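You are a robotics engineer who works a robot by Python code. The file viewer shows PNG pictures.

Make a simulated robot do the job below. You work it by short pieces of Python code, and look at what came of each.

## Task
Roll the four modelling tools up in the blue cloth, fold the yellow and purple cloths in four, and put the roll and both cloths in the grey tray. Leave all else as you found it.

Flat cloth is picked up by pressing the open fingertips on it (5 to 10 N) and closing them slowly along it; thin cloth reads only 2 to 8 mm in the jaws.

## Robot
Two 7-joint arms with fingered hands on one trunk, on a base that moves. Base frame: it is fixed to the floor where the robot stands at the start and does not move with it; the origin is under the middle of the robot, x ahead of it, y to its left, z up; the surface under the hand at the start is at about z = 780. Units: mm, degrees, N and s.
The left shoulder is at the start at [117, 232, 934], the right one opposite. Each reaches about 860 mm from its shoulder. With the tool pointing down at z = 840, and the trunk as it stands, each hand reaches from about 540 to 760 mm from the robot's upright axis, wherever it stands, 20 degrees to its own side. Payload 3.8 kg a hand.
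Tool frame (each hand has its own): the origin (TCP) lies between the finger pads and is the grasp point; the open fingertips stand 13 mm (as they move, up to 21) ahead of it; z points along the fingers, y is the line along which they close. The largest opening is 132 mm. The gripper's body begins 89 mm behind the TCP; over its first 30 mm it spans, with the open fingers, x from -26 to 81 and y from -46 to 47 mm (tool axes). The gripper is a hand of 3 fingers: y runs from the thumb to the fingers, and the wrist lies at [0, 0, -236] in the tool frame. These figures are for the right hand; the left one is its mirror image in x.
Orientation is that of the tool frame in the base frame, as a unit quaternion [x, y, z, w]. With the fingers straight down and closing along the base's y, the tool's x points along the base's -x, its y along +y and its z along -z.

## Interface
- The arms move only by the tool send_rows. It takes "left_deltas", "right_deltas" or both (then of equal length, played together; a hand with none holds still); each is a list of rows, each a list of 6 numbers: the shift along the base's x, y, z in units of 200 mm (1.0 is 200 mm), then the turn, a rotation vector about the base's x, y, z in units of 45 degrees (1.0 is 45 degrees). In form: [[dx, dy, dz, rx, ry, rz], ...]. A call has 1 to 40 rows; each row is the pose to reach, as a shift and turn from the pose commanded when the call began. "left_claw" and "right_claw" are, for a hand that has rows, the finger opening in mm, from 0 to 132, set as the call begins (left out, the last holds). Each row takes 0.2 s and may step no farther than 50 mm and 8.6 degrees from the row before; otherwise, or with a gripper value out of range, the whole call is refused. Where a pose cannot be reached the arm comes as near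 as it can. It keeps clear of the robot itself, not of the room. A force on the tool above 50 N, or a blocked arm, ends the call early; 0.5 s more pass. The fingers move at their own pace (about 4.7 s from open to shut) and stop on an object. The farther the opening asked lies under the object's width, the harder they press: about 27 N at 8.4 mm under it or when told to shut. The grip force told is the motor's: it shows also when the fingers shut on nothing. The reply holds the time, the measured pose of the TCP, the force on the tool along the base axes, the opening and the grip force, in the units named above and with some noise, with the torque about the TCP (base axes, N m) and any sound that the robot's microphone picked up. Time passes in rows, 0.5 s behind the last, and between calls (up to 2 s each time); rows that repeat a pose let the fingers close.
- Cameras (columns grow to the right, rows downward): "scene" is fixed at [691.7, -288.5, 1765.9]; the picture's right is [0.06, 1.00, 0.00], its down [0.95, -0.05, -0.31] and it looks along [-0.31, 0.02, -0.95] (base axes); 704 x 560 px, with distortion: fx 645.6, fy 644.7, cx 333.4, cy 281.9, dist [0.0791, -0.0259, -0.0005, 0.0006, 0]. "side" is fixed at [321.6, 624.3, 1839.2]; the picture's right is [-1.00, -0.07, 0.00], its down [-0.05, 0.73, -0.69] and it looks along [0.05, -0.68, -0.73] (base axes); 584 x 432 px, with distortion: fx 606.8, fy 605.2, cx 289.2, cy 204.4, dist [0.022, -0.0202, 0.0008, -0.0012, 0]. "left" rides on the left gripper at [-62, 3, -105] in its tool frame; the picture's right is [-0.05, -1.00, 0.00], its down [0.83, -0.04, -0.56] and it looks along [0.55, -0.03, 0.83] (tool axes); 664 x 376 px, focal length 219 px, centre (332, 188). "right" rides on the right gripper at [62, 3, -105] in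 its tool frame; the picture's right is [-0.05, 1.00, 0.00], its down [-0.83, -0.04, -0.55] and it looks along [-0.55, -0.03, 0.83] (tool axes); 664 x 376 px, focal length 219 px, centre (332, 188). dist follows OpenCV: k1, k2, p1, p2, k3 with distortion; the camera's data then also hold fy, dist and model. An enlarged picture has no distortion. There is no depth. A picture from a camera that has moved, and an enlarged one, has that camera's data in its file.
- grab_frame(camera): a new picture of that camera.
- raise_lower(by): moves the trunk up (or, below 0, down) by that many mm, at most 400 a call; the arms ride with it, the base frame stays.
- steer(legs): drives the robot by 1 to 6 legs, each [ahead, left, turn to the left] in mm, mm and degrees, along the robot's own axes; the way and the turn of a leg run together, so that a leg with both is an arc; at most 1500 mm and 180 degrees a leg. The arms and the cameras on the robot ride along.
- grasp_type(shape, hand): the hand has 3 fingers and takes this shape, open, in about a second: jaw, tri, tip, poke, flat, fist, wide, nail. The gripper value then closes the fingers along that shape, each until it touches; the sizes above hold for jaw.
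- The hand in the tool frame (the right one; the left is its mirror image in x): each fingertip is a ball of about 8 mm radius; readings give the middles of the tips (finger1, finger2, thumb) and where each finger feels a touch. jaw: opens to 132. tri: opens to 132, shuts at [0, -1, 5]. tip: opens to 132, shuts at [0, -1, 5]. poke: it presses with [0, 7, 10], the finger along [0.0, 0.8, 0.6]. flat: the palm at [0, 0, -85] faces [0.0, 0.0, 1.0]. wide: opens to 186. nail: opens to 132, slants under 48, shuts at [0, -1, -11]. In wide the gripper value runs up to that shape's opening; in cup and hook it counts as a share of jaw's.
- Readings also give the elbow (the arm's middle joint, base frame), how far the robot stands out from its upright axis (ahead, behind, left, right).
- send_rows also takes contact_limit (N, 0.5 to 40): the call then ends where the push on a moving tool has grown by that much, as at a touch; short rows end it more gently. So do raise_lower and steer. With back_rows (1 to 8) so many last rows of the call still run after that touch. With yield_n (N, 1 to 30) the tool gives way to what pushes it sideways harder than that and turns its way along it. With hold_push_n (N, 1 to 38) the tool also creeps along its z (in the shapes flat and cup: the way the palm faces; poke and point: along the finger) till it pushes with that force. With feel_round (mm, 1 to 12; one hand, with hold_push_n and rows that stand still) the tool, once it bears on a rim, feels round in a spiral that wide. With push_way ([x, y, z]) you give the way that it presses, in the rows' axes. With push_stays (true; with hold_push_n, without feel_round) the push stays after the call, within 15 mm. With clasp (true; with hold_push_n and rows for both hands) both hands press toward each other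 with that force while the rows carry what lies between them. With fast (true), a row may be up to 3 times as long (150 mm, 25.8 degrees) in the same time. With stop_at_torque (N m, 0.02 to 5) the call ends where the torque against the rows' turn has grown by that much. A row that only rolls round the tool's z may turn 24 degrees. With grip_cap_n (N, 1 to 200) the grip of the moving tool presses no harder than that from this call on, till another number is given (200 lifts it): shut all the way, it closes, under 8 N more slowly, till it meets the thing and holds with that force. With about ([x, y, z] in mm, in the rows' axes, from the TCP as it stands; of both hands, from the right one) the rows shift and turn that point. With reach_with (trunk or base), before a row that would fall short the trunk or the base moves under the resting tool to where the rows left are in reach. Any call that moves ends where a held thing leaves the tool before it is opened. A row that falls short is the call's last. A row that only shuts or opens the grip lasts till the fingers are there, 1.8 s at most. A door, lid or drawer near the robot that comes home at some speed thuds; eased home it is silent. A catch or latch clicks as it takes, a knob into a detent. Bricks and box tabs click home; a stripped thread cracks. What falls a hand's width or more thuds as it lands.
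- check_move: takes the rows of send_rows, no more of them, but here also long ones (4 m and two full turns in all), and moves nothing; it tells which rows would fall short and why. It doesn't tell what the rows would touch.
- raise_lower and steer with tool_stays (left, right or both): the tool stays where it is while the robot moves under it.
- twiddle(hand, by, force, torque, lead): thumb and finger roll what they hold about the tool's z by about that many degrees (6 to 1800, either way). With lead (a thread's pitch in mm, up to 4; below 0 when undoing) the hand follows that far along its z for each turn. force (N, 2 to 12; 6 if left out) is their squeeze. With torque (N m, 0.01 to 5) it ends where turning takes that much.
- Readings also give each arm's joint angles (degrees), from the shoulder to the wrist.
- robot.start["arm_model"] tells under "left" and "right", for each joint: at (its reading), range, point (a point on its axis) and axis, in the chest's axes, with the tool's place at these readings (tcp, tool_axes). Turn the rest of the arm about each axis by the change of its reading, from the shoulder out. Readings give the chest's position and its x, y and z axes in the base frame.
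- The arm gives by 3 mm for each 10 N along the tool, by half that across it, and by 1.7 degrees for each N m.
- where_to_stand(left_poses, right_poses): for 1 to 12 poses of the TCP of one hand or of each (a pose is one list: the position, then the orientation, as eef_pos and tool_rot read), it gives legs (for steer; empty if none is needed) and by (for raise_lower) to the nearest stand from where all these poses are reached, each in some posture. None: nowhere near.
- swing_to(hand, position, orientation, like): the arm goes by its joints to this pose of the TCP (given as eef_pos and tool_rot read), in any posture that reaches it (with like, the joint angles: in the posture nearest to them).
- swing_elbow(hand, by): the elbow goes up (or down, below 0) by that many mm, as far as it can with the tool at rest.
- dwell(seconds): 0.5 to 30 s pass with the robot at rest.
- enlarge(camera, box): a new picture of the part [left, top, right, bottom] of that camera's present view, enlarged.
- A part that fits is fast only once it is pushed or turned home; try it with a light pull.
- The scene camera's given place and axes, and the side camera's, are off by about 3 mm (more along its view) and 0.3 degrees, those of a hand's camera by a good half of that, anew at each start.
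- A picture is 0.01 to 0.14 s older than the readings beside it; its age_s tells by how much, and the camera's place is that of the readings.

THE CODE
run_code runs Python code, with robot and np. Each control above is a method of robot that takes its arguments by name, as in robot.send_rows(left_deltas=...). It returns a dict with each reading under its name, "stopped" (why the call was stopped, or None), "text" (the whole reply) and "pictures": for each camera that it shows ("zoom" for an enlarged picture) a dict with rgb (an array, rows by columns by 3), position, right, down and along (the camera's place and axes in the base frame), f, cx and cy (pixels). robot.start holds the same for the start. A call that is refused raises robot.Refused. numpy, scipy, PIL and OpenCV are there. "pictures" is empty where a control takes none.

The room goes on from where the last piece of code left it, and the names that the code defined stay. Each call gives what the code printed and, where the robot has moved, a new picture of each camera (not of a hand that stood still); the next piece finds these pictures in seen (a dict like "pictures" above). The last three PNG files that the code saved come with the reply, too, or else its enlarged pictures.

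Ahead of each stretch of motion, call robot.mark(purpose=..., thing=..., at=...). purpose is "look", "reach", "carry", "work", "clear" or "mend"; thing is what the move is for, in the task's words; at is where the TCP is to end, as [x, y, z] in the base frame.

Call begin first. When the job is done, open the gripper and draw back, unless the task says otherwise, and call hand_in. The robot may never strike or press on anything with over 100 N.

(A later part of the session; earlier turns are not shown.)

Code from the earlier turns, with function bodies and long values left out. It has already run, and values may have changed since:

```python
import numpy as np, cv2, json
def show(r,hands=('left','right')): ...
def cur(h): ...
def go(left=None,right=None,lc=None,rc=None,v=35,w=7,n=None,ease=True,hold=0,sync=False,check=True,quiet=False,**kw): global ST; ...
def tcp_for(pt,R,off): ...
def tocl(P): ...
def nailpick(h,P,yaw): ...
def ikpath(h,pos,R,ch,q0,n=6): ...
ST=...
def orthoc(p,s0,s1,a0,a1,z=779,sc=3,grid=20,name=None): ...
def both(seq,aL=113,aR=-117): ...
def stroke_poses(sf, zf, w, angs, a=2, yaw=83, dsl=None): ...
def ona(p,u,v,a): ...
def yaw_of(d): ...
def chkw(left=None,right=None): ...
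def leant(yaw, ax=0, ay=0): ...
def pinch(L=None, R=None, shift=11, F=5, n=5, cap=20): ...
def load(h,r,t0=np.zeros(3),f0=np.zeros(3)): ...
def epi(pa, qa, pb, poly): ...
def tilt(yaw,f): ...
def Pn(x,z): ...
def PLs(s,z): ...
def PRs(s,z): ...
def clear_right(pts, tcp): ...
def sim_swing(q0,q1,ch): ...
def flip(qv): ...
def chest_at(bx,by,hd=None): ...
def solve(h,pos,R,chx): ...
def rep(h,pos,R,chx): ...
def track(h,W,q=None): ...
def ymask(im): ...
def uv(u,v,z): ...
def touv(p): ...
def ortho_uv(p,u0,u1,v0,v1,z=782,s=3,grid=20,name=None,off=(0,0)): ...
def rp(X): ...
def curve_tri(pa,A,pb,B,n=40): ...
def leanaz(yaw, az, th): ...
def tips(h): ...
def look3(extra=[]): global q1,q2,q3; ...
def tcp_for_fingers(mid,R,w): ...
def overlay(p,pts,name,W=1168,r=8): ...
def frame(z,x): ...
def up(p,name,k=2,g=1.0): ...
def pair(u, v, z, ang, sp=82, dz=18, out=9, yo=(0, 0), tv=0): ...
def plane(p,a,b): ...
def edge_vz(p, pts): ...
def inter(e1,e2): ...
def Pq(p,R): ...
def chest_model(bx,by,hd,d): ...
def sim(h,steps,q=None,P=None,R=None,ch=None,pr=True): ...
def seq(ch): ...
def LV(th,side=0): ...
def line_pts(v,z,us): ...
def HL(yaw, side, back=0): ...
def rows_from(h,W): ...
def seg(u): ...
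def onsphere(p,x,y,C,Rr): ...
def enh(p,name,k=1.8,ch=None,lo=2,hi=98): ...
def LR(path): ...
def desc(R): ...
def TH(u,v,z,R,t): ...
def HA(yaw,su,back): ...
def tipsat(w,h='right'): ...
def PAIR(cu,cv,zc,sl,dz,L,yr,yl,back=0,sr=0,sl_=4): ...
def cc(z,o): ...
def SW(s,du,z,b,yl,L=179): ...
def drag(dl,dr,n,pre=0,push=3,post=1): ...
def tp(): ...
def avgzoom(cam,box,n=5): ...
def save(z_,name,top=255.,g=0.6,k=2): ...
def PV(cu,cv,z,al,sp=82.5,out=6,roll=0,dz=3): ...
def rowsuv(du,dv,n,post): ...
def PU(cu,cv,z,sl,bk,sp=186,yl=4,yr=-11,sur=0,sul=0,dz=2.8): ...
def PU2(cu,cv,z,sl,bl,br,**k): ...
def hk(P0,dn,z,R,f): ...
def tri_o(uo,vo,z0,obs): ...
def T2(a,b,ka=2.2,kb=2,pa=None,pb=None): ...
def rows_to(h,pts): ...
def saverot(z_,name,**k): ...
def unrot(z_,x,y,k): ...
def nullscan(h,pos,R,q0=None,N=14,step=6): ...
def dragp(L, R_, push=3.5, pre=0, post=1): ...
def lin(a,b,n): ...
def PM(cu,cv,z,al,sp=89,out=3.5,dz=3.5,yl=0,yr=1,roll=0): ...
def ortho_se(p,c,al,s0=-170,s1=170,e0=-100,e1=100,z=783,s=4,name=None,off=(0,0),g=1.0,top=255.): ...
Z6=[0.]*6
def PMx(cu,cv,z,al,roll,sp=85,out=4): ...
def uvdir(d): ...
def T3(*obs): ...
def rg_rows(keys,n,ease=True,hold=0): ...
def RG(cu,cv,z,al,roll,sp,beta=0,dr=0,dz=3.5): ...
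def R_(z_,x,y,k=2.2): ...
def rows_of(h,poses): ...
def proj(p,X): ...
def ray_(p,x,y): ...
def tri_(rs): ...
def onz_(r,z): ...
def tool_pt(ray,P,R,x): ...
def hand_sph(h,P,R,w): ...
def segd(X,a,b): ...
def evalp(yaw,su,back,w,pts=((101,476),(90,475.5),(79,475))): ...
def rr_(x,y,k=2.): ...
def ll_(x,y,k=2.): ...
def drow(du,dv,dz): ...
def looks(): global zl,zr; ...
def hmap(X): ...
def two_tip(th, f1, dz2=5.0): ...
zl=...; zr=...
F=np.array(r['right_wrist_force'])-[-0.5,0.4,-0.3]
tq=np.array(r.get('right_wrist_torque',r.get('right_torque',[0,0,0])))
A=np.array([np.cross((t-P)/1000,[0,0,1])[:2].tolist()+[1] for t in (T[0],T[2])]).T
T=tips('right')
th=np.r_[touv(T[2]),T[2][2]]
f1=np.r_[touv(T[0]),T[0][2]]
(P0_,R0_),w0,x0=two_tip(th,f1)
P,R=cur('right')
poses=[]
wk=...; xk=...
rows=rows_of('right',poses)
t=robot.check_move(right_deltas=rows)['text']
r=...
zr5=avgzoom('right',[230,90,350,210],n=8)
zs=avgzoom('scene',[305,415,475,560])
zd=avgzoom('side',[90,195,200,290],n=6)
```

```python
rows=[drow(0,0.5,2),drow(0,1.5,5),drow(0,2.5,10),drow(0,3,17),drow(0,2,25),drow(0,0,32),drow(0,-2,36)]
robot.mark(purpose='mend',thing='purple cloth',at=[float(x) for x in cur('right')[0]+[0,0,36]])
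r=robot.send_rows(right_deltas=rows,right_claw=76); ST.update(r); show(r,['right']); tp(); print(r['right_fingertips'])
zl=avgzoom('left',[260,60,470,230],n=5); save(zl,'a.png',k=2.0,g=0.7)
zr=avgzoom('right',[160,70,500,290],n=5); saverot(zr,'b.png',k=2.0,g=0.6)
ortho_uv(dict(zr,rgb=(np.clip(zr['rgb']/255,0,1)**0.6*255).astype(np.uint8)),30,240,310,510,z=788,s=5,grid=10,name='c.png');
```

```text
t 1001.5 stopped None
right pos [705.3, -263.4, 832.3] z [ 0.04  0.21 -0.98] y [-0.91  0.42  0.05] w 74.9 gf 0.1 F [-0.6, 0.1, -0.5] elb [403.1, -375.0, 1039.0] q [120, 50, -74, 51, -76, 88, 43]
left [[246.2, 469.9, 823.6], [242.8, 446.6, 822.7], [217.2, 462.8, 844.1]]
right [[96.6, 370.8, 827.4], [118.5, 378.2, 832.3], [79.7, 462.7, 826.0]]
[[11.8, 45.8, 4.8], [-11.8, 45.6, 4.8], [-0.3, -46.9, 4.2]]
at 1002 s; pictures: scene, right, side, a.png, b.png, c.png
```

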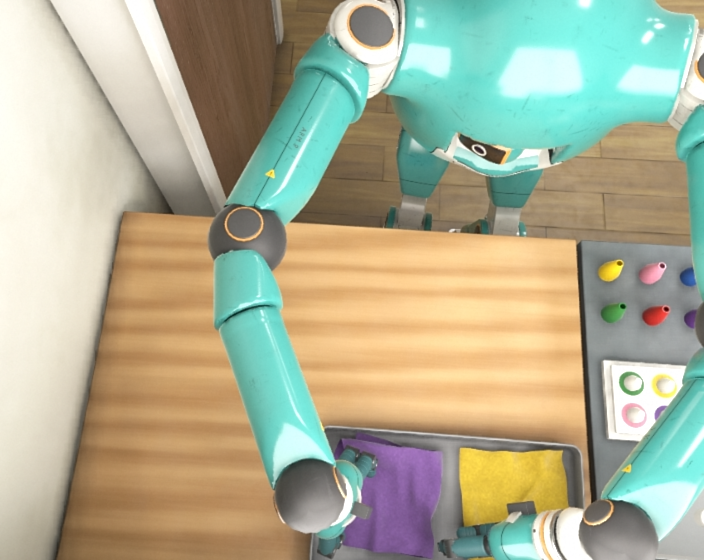

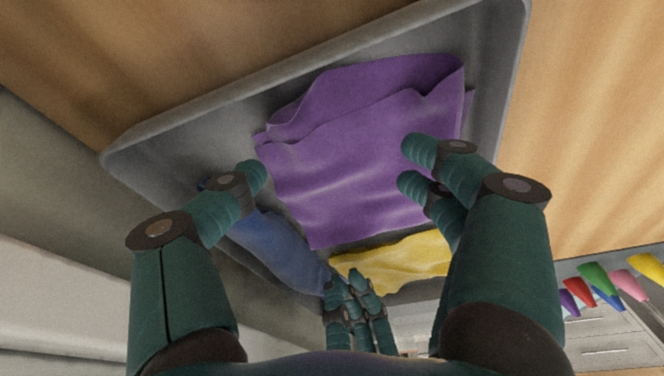

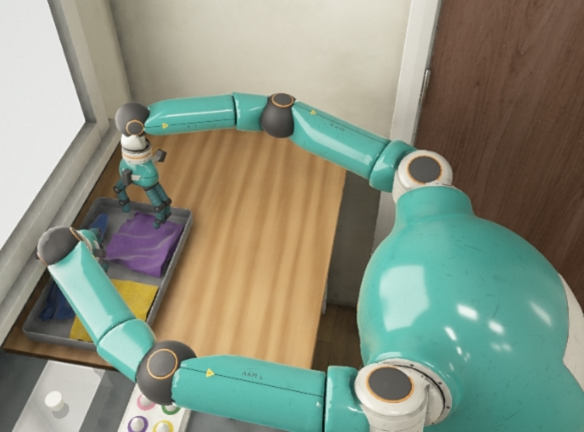

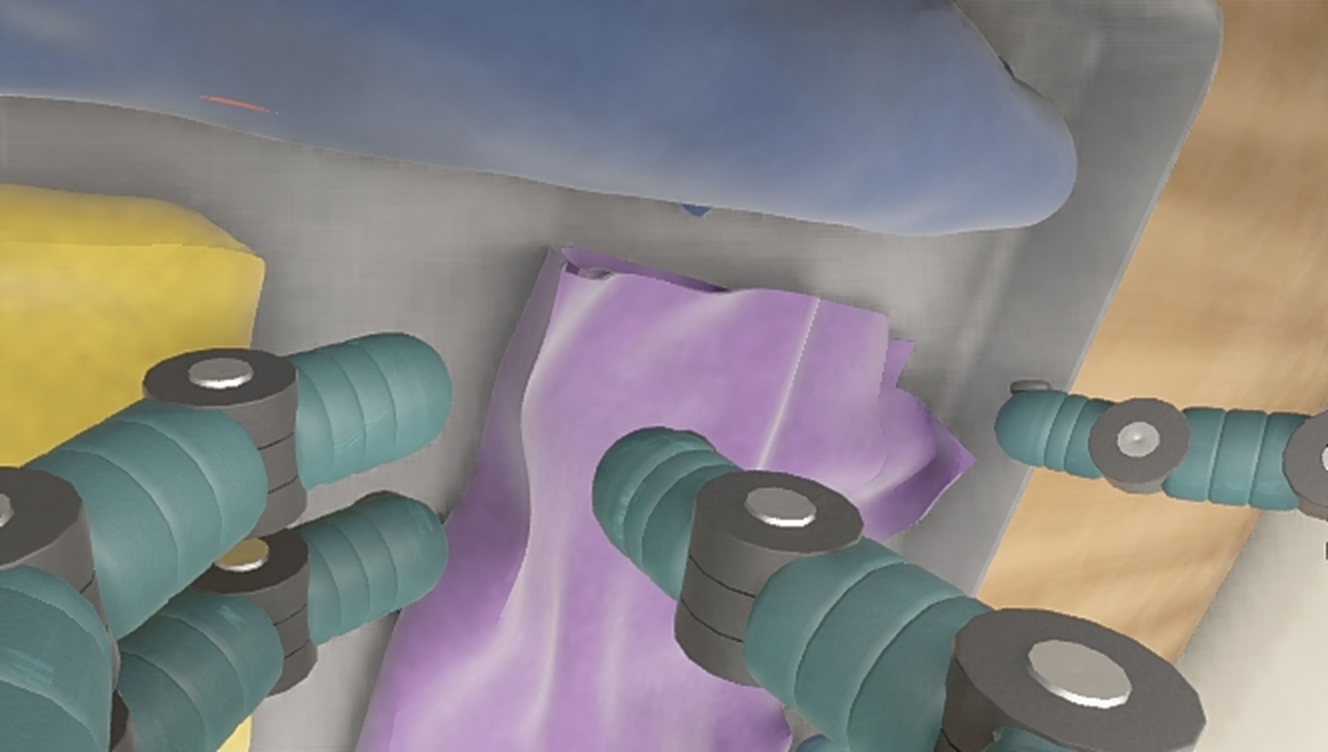

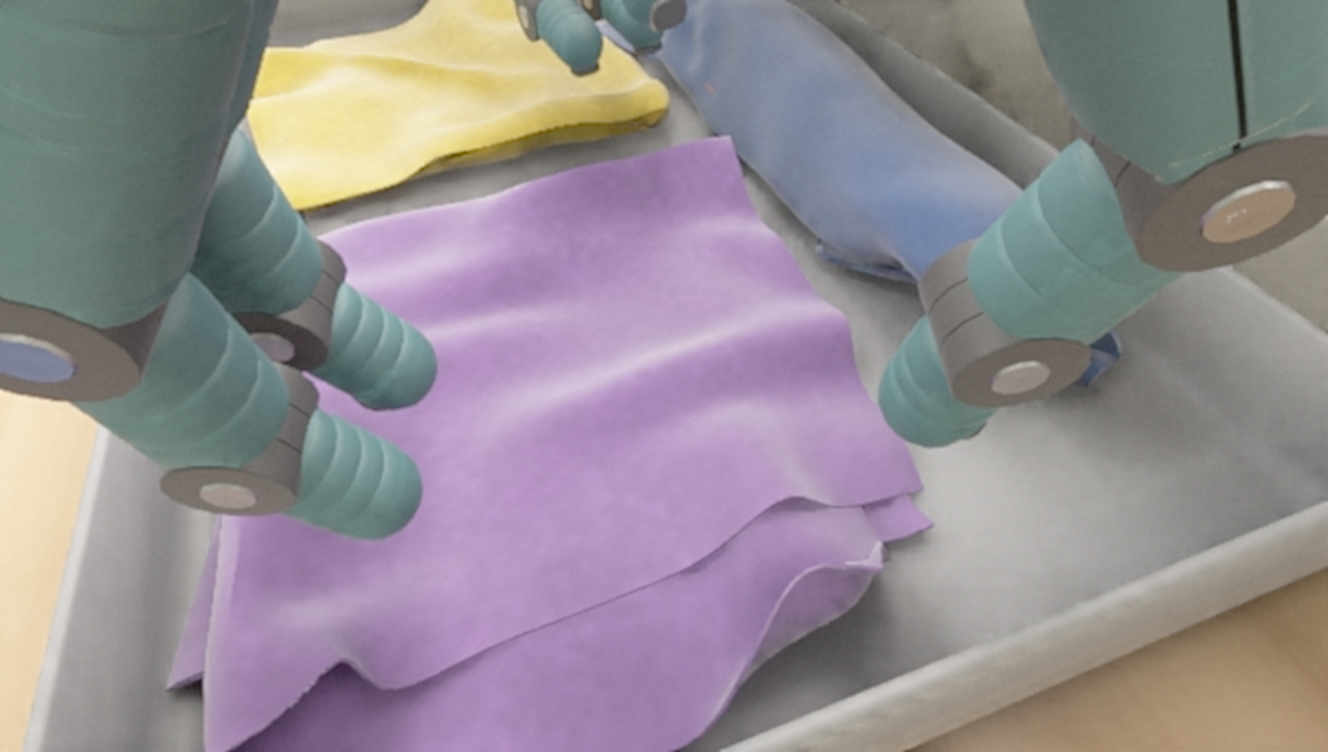

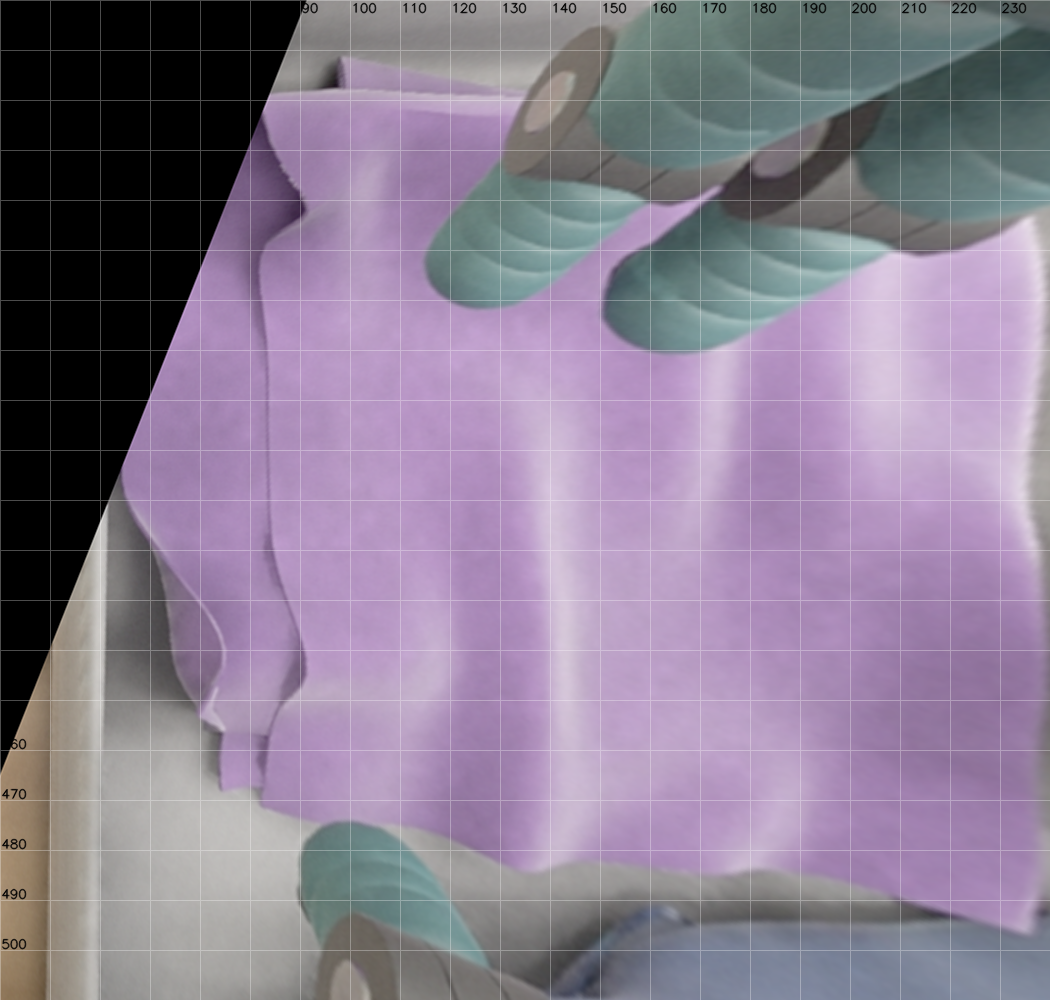

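```python
H_,W_=zr['rgb'].shape[:2]
C={'T_R':tri_([ll_(976,459),rr_(878,566)]),'T_L':tri_([ll_(915,341),rr_(933,524)]),'B_R':tri_([ll_(888,316),rr_(921,490)]),'crease far':tri_([ll_(562,266),rr_(730,137)])}
print(C)
ks_=['T_R','T_L','B_R']; print([(a_,b_,round(float(np.linalg.norm(C[a_][0]-C[b_][0])))) for i,a_ in enumerate(ks_) for b_ in ks_[i+1:]])
Pl,Rl=cur('left'); Pr,Rr0=cur('right')
WL=[(Pl+uvdir([4,-6])+[0,0,25],Rl),(uv(275,360,905),HA(-2,22,8)),(uv(310,230,930),HA(-5,10,2))]
WR=[(Pr+uvdir([-3,-12])+[0,0,18],Rr0),(uv(72,330,890),HA(66,-8,0)),(uv(70,240,905),HA(68,-3,-2))]
track('right',WR); track('left',WL)
if chkw(left=WL,right=WR):
    print('ok')
```

```text
{'T_R': (array([ 63.1, 445.6, 804.4]), [0.3, 0.3]), 'T_L': (array([ 75.8, 469.9, 783.9]), [0.0, 0.0]), 'B_R': (array([ 85.6, 474.7, 780.5]), [0.2, 0.2]), 'crease far': (array([207.1, 483.5, 804.4]), [0.1, 0.1])}
[('T_R', 'T_L', 34), ('T_R', 'B_R', 44), ('T_L', 'B_R', 11)]
r [ 693. -265.  850.] err 0.0 [121, 53, -74, 56, -76, 89, 45] elb [ 395. -388. 1048.] clr 197
r [ 615. -273.  890.] err 0.0 [123, 66, -73, 81, -74, 93, 57] elb [ 348. -440. 1075.] clr 157
r [ 526. -264.  905.] err 0.0 [125, 75, -72, 102, -71, 97, 69] elb [ 309. -470. 1092.] clr 124
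l [ 759. -124.  862.] err 0.0 [118, 36, -62, 50, -79, 72, -38] elb [ 531.  209. 1016.] 
l [670. -75. 905.] err 0.0 [122, 50, -65, 82, -82, 79, -21] elb [ 527.  281. 1055.] 
l [545. -25. 930.] err 0.0 [128, 56, -65, 104, -74, 92, -5] elb [ 515.  306. 1091.] 
every row is in reach
ok
at 1002 s; pictures: scene, side
```

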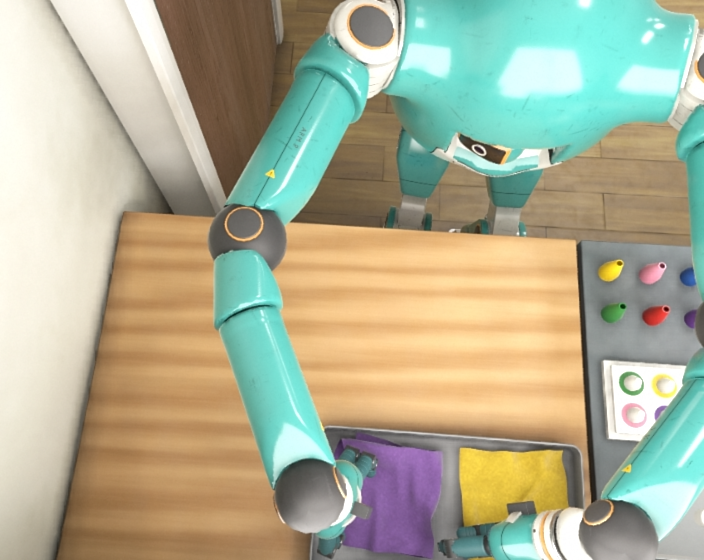

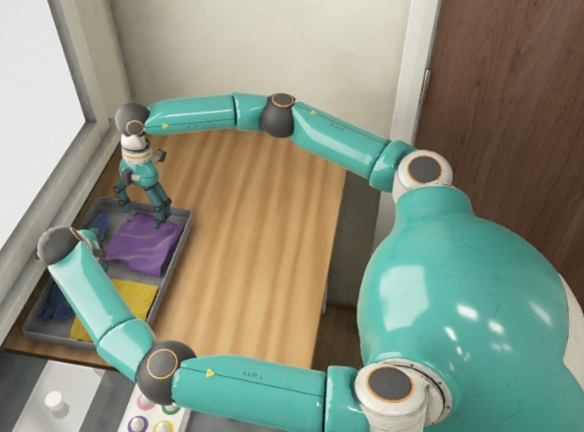

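```python
print('crest',[onz_(rr_(800,578),z).tolist() for z in (795,800,805)],'kink',[onz_(rr_(345,662),z).tolist() for z in (795,800)])
def hmap(X):
    h=np.full(len(X),792.)
    for a,b,z,wd in(((76,331),(110,348),805,14),((110,348),(156,374),800,14),((86,354),(103,354),802,10),((135,400),(135,470),795,10)):
        d=segd(X[:,:2],a,b); h=np.maximum(h,792+(z-792)*np.clip(1.5-d/wd,0,1))
    return h
Pl_,Rl_=TH(195,453,793,cur('left')[1],np.array([0,17.3,5.5])); LS=np.vstack(list(hand_sph('left',Pl_,Rl_,18).values()))
for o in ((64,-12,-9),(60,-12,-9),(55,-13,-8),(50,-14,-7),(50,-13,-9),(45,-14,-7)):
    print(o,[(lambda m:({k:round(x) for k,x in m[0].items()},round(m[1])))(evalp(*o,75,pts=(p_,))) for p_ in((70,445),(65,451))])
```

```text
crest [[70.5, 435.1], [68.2, 433.5], [66.0, 431.9]] kink [[86.4, 354.7], [83.5, 356.3]]
(64, -12, -9) [({'cloth': 0, 'roll': 51, 'rim': 9, 'left': 78, 'sill': 62}, 605), ({'cloth': 4, 'roll': 49, 'rim': 5, 'left': 80, 'sill': 56}, 611)]
(60, -12, -9) [({'cloth': 1, 'roll': 52, 'rim': 9, 'left': 76, 'sill': 61}, 606), ({'cloth': 5, 'roll': 49, 'rim': 5, 'left': 78, 'sill': 55}, 612)]
(55, -13, -8) [({'cloth': 2, 'roll': 52, 'rim': 8, 'left': 75, 'sill': 64}, 604), ({'cloth': 8, 'roll': 50, 'rim': 4, 'left': 74, 'sill': 58}, 610)]
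(50, -14, -7) [({'cloth': 6, 'roll': 53, 'rim': 7, 'left': 69, 'sill': 66}, 602), ({'cloth': 11, 'roll': 51, 'rim': 3, 'left': 68, 'sill': 60}, 608)]
(50, -13, -9) [({'cloth': 9, 'roll': 52, 'rim': 7, 'left': 66, 'sill': 57}, 610), ({'cloth': 14, 'roll': 50, 'rim': 3, 'left': 65, 'sill': 51}, 616)]
(45, -14, -7) [({'cloth': 9, 'roll': 54, 'rim': 7, 'left': 62, 'sill': 63}, 604), ({'cloth': 13, 'roll': 51, 'rim': 2, 'left': 60, 'sill': 57}, 610)]
at 1002 s; pictures: none, as the robot has not moved
```

```python
Rl=cur('left')[1]; tF=np.array([0,17.3,5.5]); Rs_=HA(52,-13,-9); tt_=np.array(ST['right_fingertips'][2],float)
WL=[TH(222,456,824,Rl,tF),TH(198,454,817,Rl,tF),TH(191,453,805,Rl,tF),TH(193,453,796,Rl,tF),TH(197,453,793.5,Rl,tF),TH(199,453,793,Rl,tF),TH(199,453,793,Rl,tF)]
WR=[TH(83,450,825,HA(60,-12,-3),tt_),TH(85,438,819,HA(55,-13,-7),tt_),TH(83,433,809,Rs_,tt_),TH(79,435,802.5,Rs_,tt_),TH(73,441,798.5,Rs_,tt_),TH(68.5,446.5,795,Rs_,tt_),TH(65,450.5,792.7,Rs_,tt_)]
robot.mark(purpose='work',thing='purple cloth',at=[float(x) for x in WR[-1][0]])
r=go(left=WL,right=WR,v=5,w=3,sync=True,contact_limit=6); tp()
zl=avgzoom('left',[240,60,470,230],n=5); save(zl,'a.png',k=2.0,g=0.7)
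zr=avgzoom('right',[160,20,520,290],n=5); saverot(zr,'b.png',k=2.0,g=0.6)
ortho_uv(dict(zr,rgb=(np.clip(zr['rgb']/255,0,1)**0.6*255).astype(np.uint8)),30,240,310,510,z=788,s=5,grid=10,name='c.png');
```

```text
t 1006.3 stopped None
left pos [752.9, -174.2, 806.9] z [ 0.07 -0.54 -0.84] y [-0.04  0.84 -0.54] w 19.1 gf 0.0 F [-0.2, -0.1, -0.4] elb [521.9, 161.1, 991.0] q [117, 27, -64, 41, -81, 66, -41]
right pos [697.5, -269.1, 808.6] z [-0.12  0.24 -0.96] y [-0.77  0.59  0.24] w 74.9 gf 0.1 F [-0.9, 0.2, -0.1] elb [428.0, -319.8, 1025.0] q [121, 39, -76, 28, -74, 98, 44]
  >> ["left joints allow a turn about the tool's z of: [130.0, -210.0]", "right joints allow a turn about the tool's z of: [130.0, -210.0]", 'stops so far: 2']
left [[200.0, 463.9, 793.1], [196.6, 440.6, 792.2], [170.9, 456.7, 813.5]]
right [[99.5, 365.6, 813.8], [119.3, 378.1, 816.4], [64.4, 449.7, 793.2]]
at 1006 s; pictures: scene, right, left, side, a.png, b.png, c.png
```

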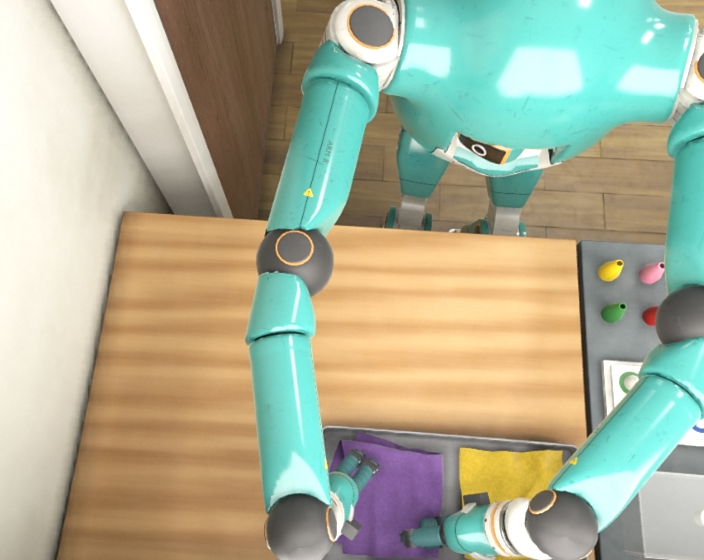

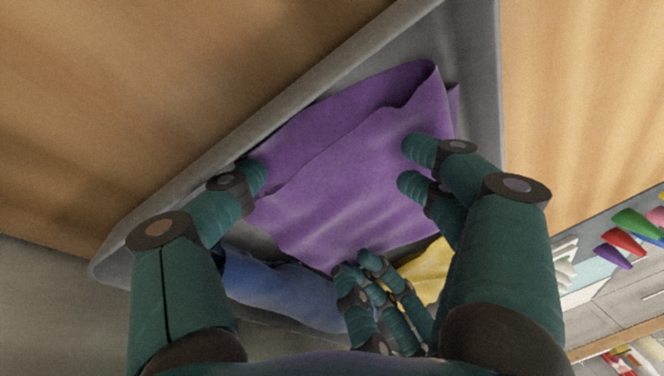

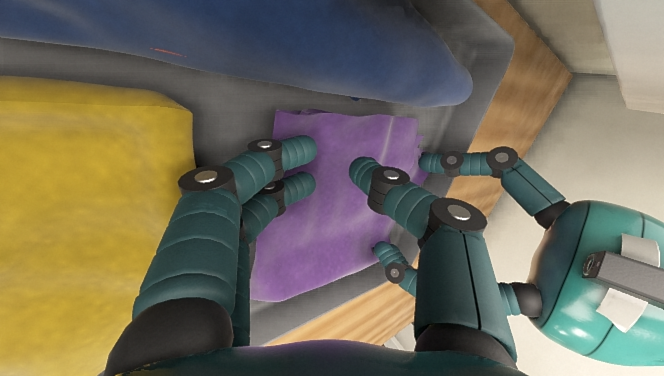

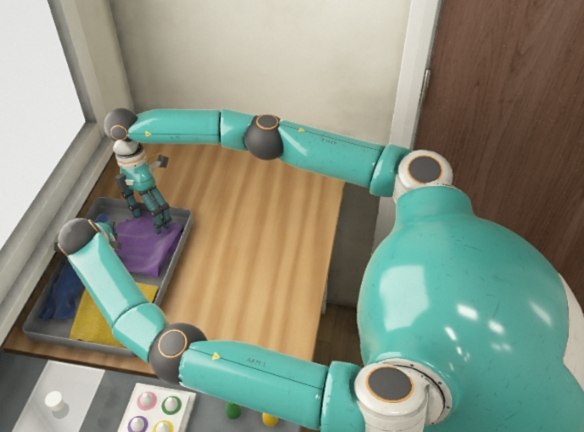

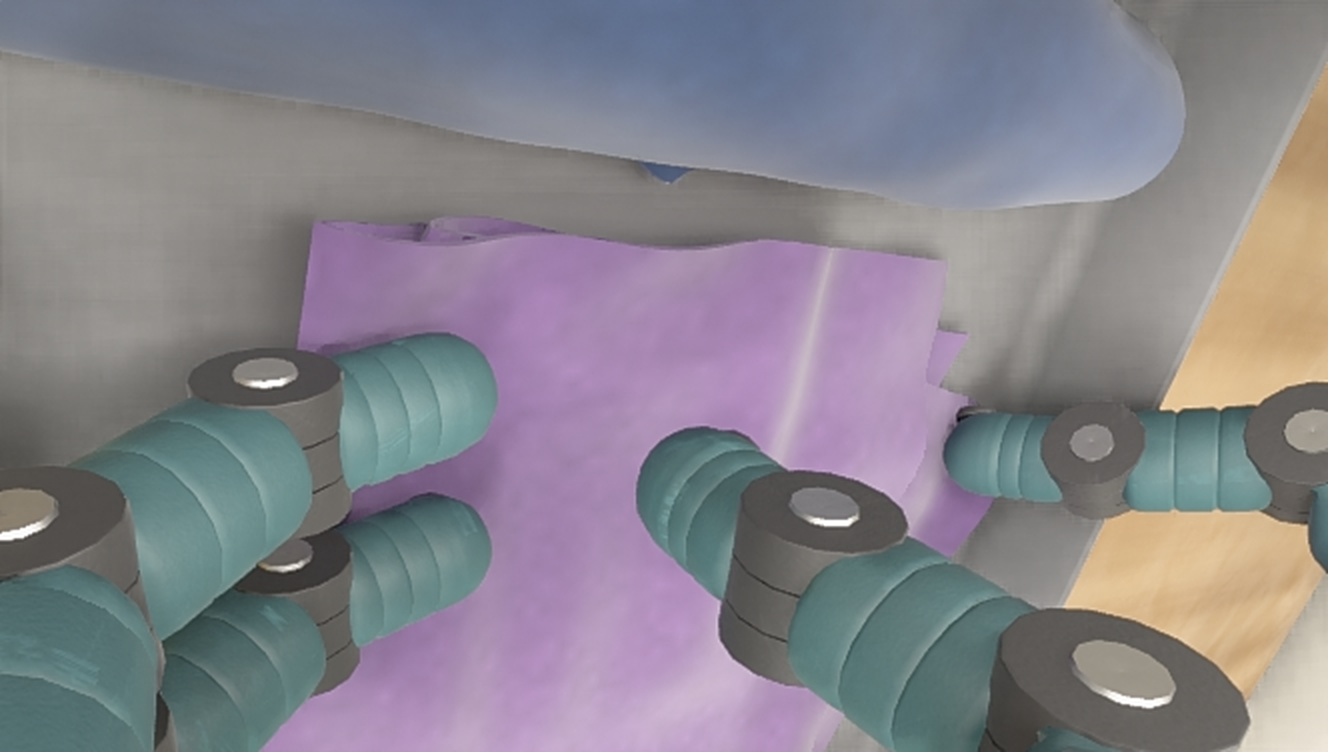

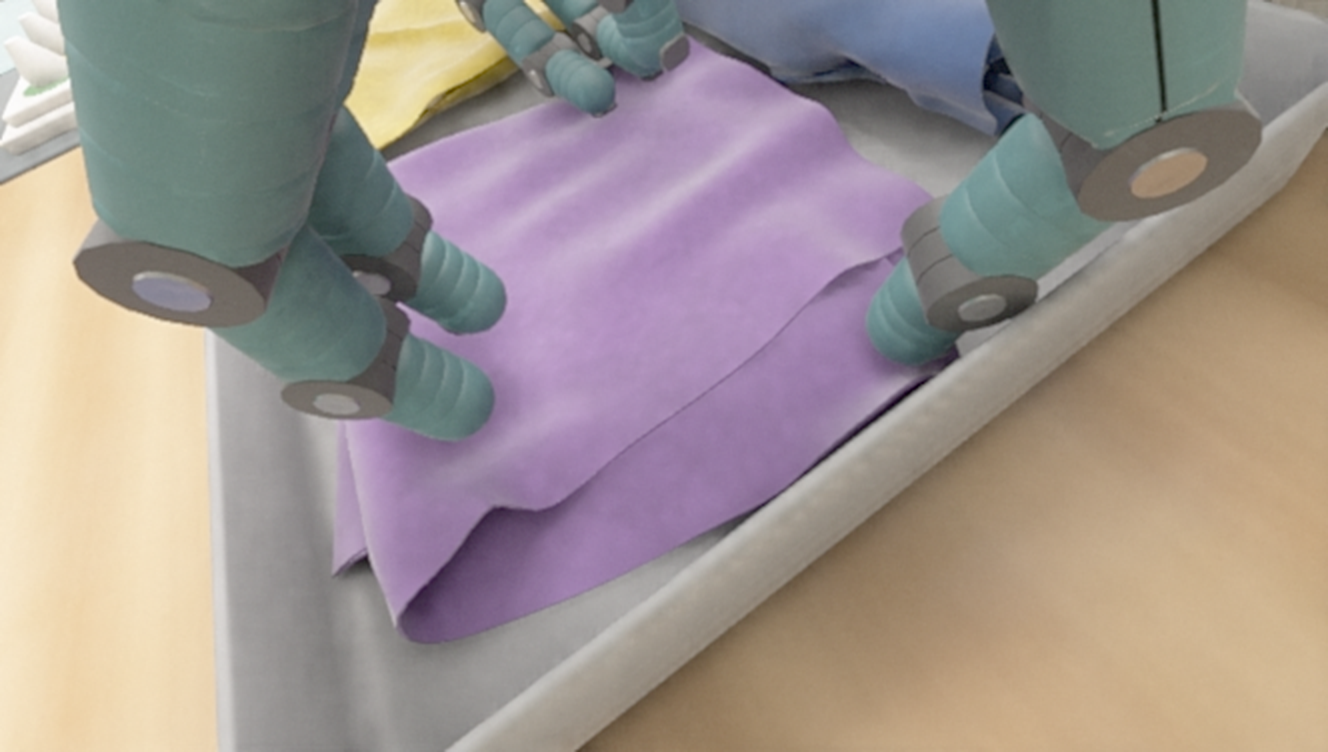

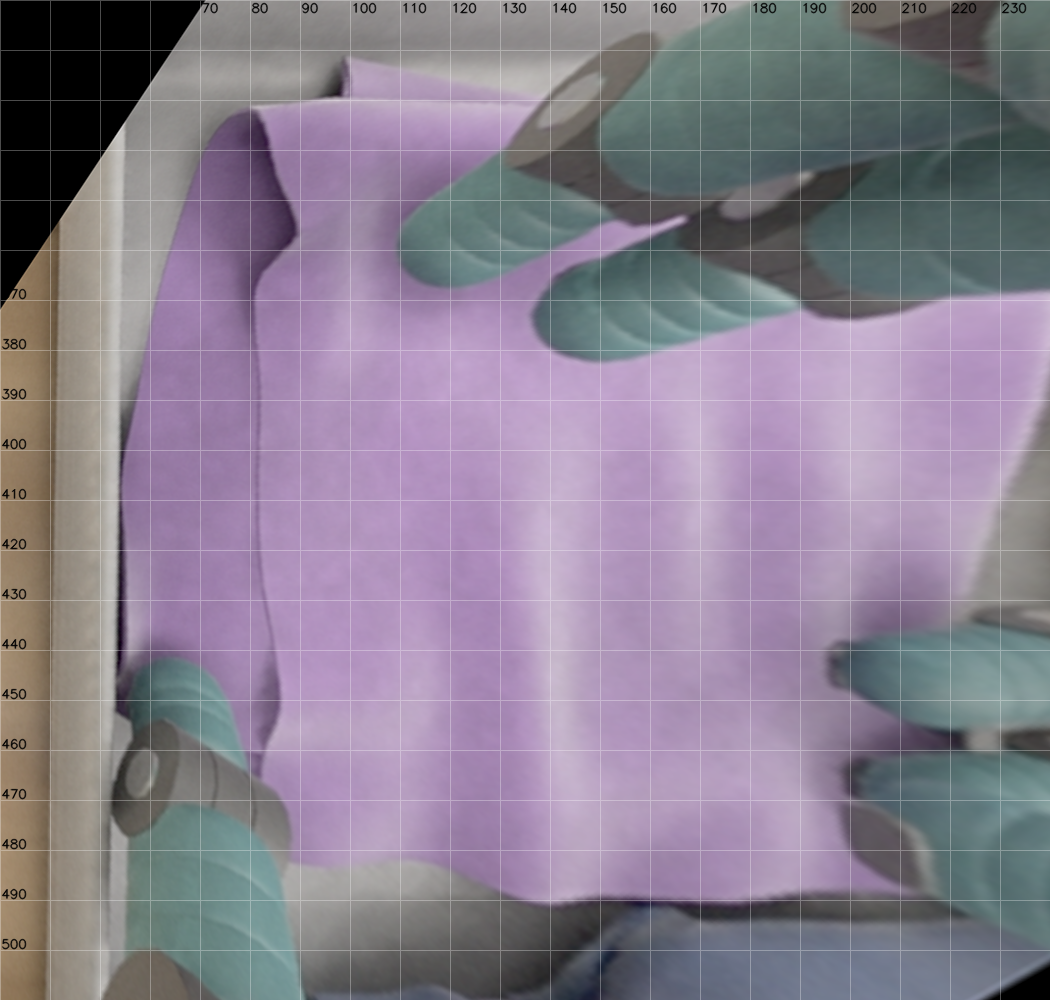

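```python
r=robot.send_rows(left_deltas=[Z6]*5,right_deltas=[Z6]*5,hold_push_n=4,push_way=[0,0,-1]); ST.update(r); show(r); tp()
Pl,Rl=cur('left'); Pr,Rr0=cur('right')
WL=[(Pl+[0,0,14],Rl),(Pl+uvdir([6,-8])+[0,0,45],Rl),(uv(250,365,900),HA(-2,22,8)),(uv(300,230,930),HA(-5,10,2))]
WR=[(Pr+[0,0,14],Rr0),(Pr+uvdir([0,-8])+[0,0,45],Rr0),(uv(78,335,892),HA(58,-8,-3)),(uv(75,240,905),HA(62,-3,-2))]
track('right',WR)
ok=chkw(left=WL,right=WR)
```

```text
t 1007.8 stopped None
left pos [752.7, -173.6, 801.5] z [ 0.07 -0.54 -0.84] y [-0.04  0.84 -0.55] w 19.1 gf 0.1 F [-0.2, 0.6, 2.8] elb [522.2, 161.1, 988.2] q [116, 27, -64, 41, -81, 66, -41]
right pos [698.1, -269.2, 807.8] z [-0.12  0.23 -0.97] y [-0.77  0.59  0.23] w 76.3 gf 0.0 F [-1.9, 0.4, 5.1] elb [427.0, -321.0, 1024.9] q [120, 39, -76, 29, -74, 97, 44]
left [[201.1, 464.6, 788.9], [194.8, 440.9, 788.3], [171.5, 456.5, 808.2]]
right [[99.5, 366.1, 812.6], [119.4, 378.7, 815.2], [65.1, 449.8, 791.7]]
r [ 698. -269.  822.] err 0.0 [122, 40, -76, 28, -74, 99, 44] elb [ 427. -320. 1032.] clr 229
r [ 690. -268.  853.] err 0.1 [124, 43, -76, 34, -73, 101, 48] elb [ 420. -334. 1049.] clr 224
r [ 621. -268.  892.] err 0.0 [124, 63, -74, 75, -73, 96, 63] elb [ 361. -425. 1075.] clr 170
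r [ 526. -259.  905.] err 0.0 [125, 74, -72, 102, -71, 97, 75] elb [ 312. -467. 1091.] clr 126
every row is in reach
at 1008 s; pictures: scene, left, side
```

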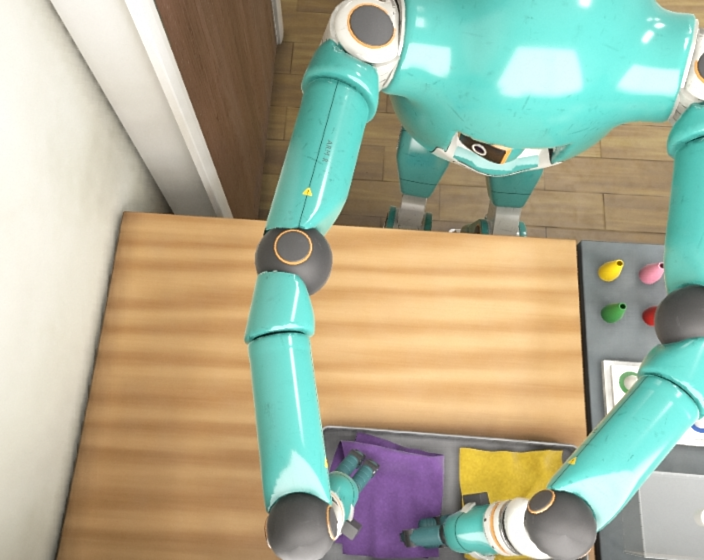

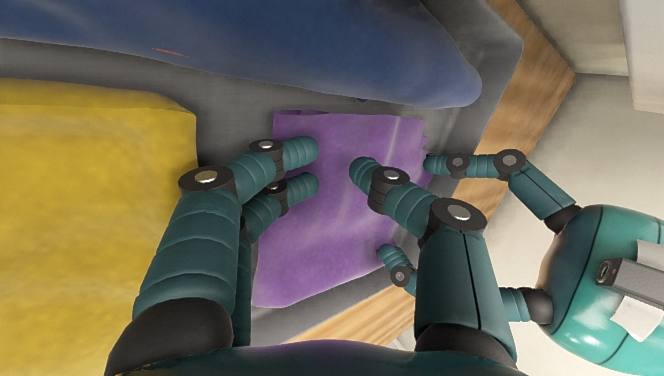

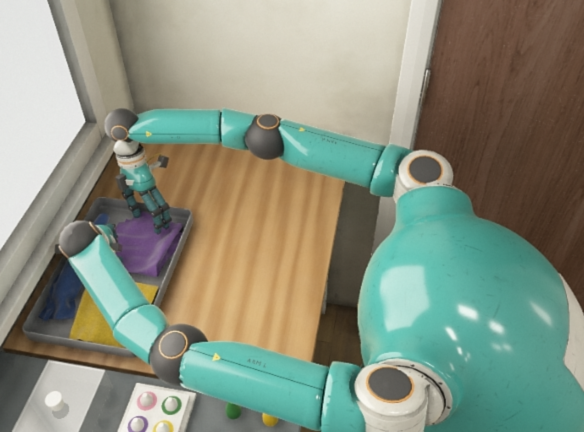

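```python
robot.mark(purpose='clear',thing='purple cloth',at=[float(x) for x in WR[-1][0]])
r=go(left=WL[:2],right=WR[:2],v=10,w=6,sync=True); tp()
zl=avgzoom('left',[240,50,470,230],n=5); save(zl,'a.png',k=2.0,g=0.7)
zr=avgzoom('right',[160,70,500,290],n=5); saverot(zr,'b.png',k=2.0,g=0.6)
ortho_uv(dict(zr,rgb=(np.clip(zr['rgb']/255,0,1)**0.6*255).astype(np.uint8)),30,240,310,510,z=788,s=5,grid=10,name='c.png');
```

```text
t 1009.5 stopped None
left pos [746.2, -166.3, 844.5] z [ 0.07 -0.54 -0.84] y [-0.04  0.84 -0.54] w 18.7 gf 0.0 F [-0.3, 0.0, -0.6] elb [526.0, 177.0, 1009.1] q [119, 31, -64, 47, -81, 69, -37]
right pos [689.7, -267.5, 851.0] z [-0.12  0.24 -0.96] y [-0.77  0.58  0.24] w 76.3 gf 0.1 F [-0.7, 0.2, -0.2] elb [421.0, -333.0, 1047.0] q [124, 42, -76, 33, -73, 101, 48]
  >> ["left joints allow a turn about the tool's z of: [130.0, -210.0]", "right joints allow a turn about the tool's z of: [120.0, -220.0]", 'stops so far: 2']
left [[208.0, 456.4, 831.5], [202.7, 433.3, 829.0], [178.0, 449.2, 851.1]]
right [[100.0, 357.6, 856.2], [119.9, 370.1, 858.8], [64.6, 441.4, 836.0]]
at 1010 s; pictures: scene, right, left, side, a.png, b.png, c.png
```

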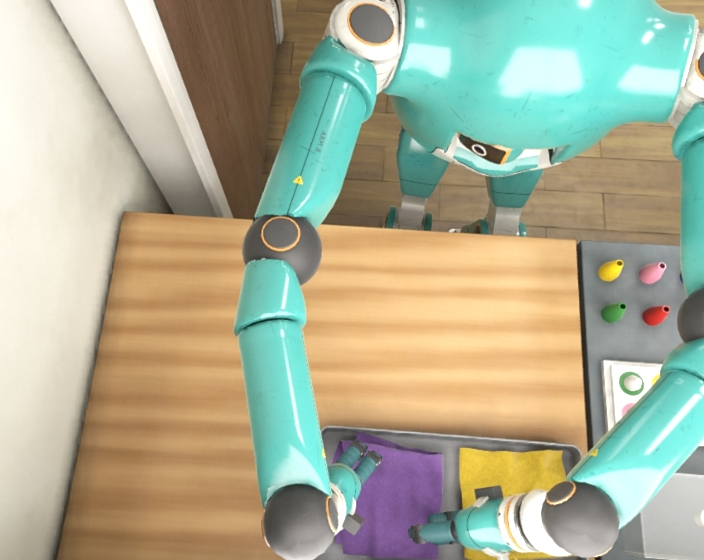

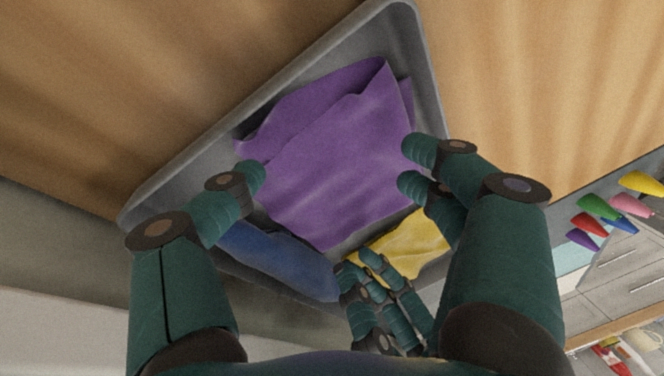

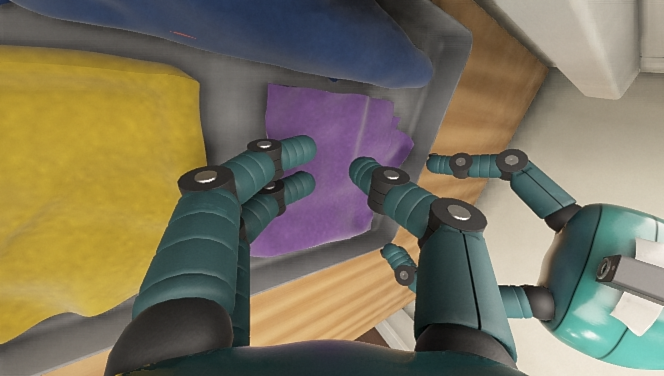

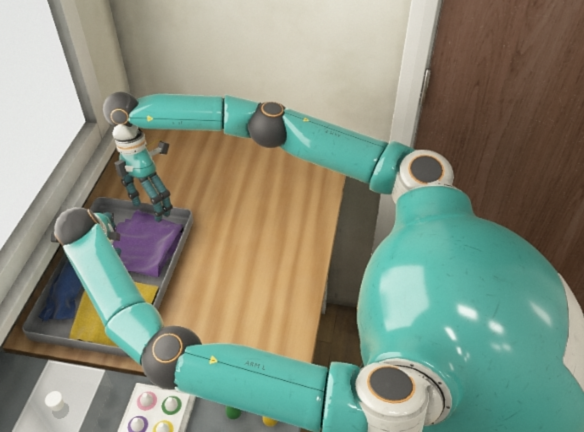

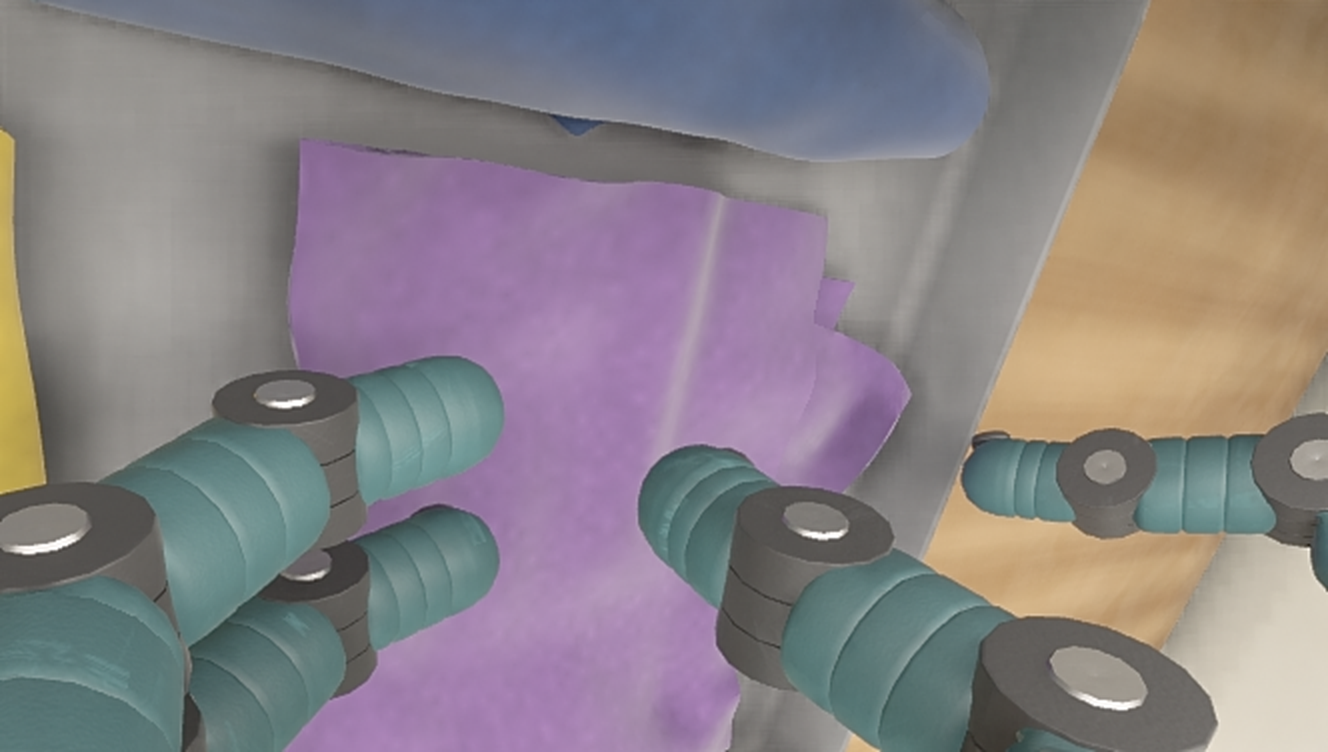

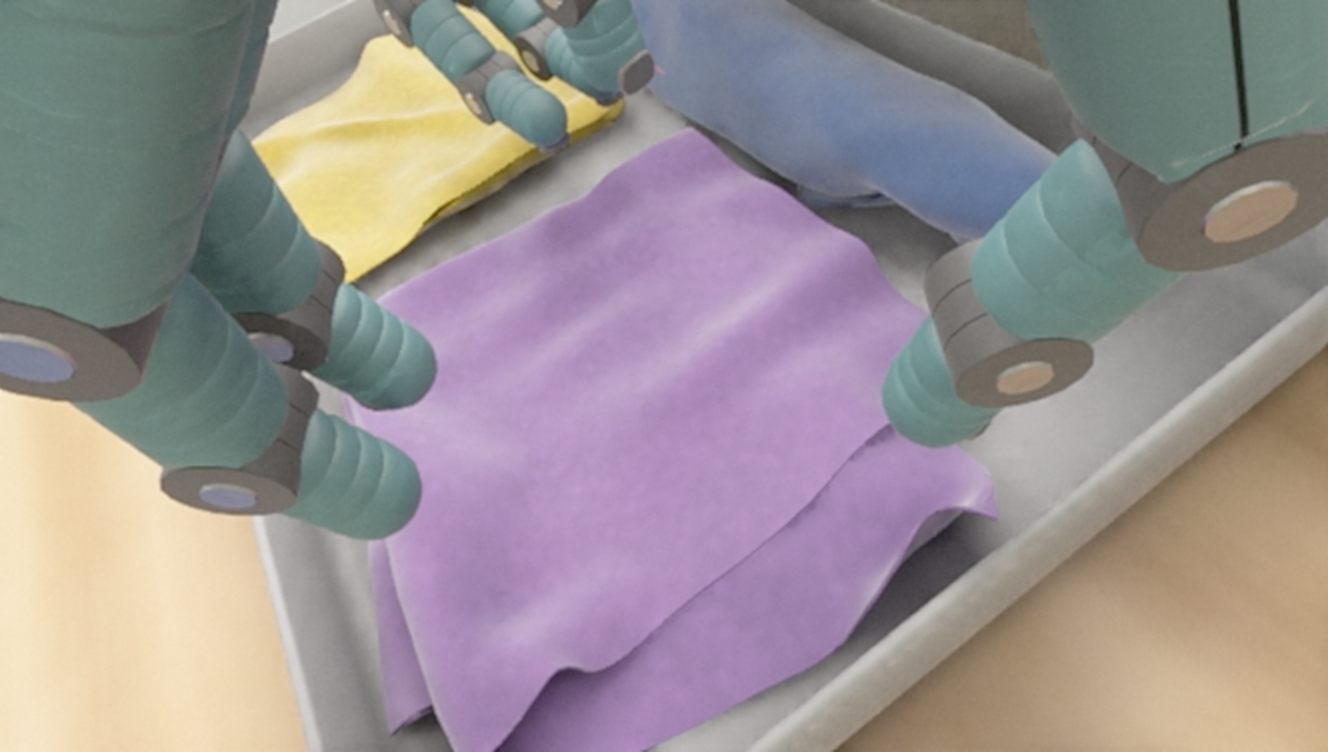

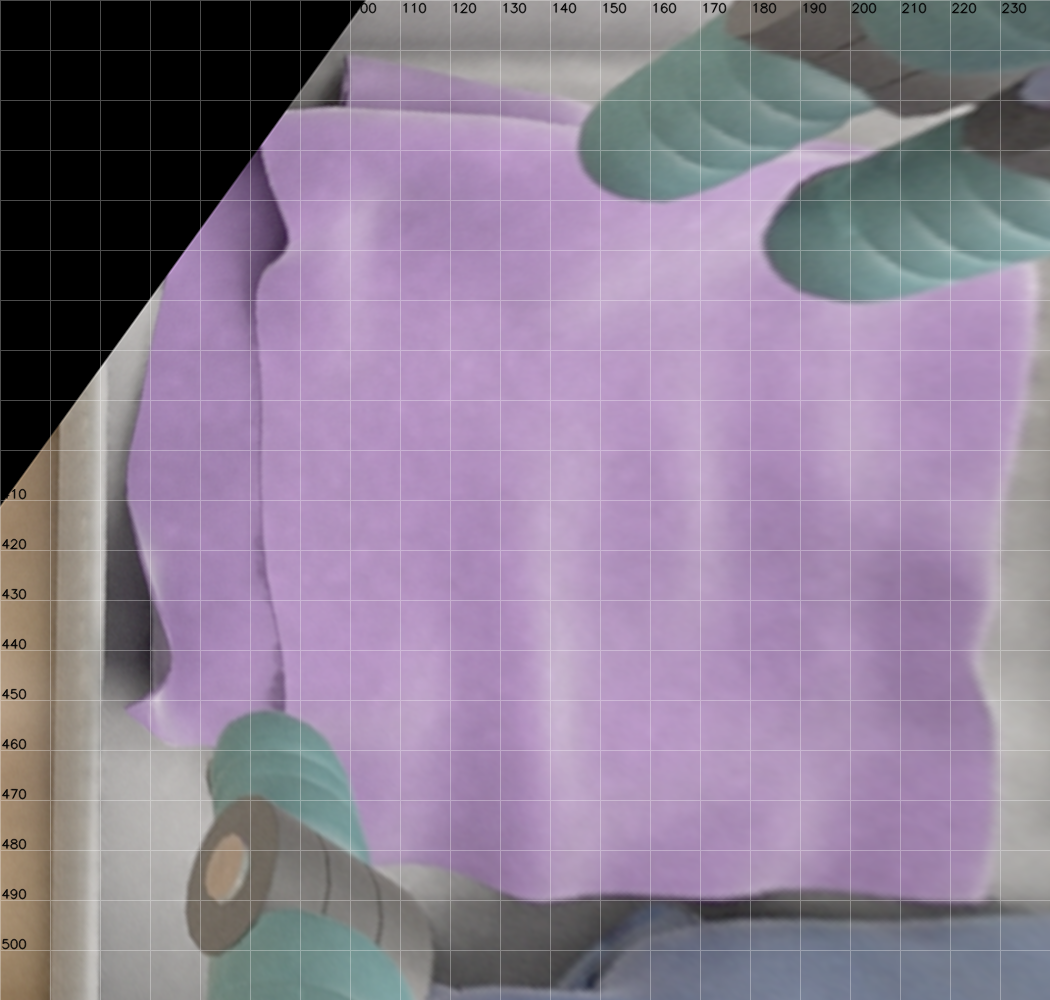

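```python
H_,W_=zr['rgb'].shape[:2]
print('T_R',tri_([ll_(912,395),rr_(998,517)]))
print('B_R',[onz_(ll_(826,215),z).tolist() for z in (784,787,790)],'T_L',[onz_(ll_(853,283),z).tolist() for z in (784,787)])
print('crease far',tri_([ll_(301,140),rr_(690,127)]),'ridge',tri_([ll_(723,195),rr_(862,243)]))
zs=avgzoom('scene',[305,415,475,560]); save(zs,'b.png',k=1.6,g=0.8)
zd=avgzoom('side',[90,195,200,290],n=6); save(zd,'c.png',k=2.0,g=0.6)
zl2=avgzoom('left',[360,75,430,165],n=8); save(zl2,'a.png',k=2.0,g=0.6)
```

```text
T_R (array([ 52.6, 448.9, 795.8]), [0.5, 0.5])
B_R [[90.5, 486.4], [94.0, 486.5], [97.4, 486.7]] T_L [[74.0, 472.9], [77.8, 473.3]]
crease far (array([214.3, 483.6, 796.4]), [0.2, 0.2]) ridge (array([131.7, 486.2, 793.2]), [0.6, 0.6])
at 1010 s; pictures: b.png, c.png, a.png
```

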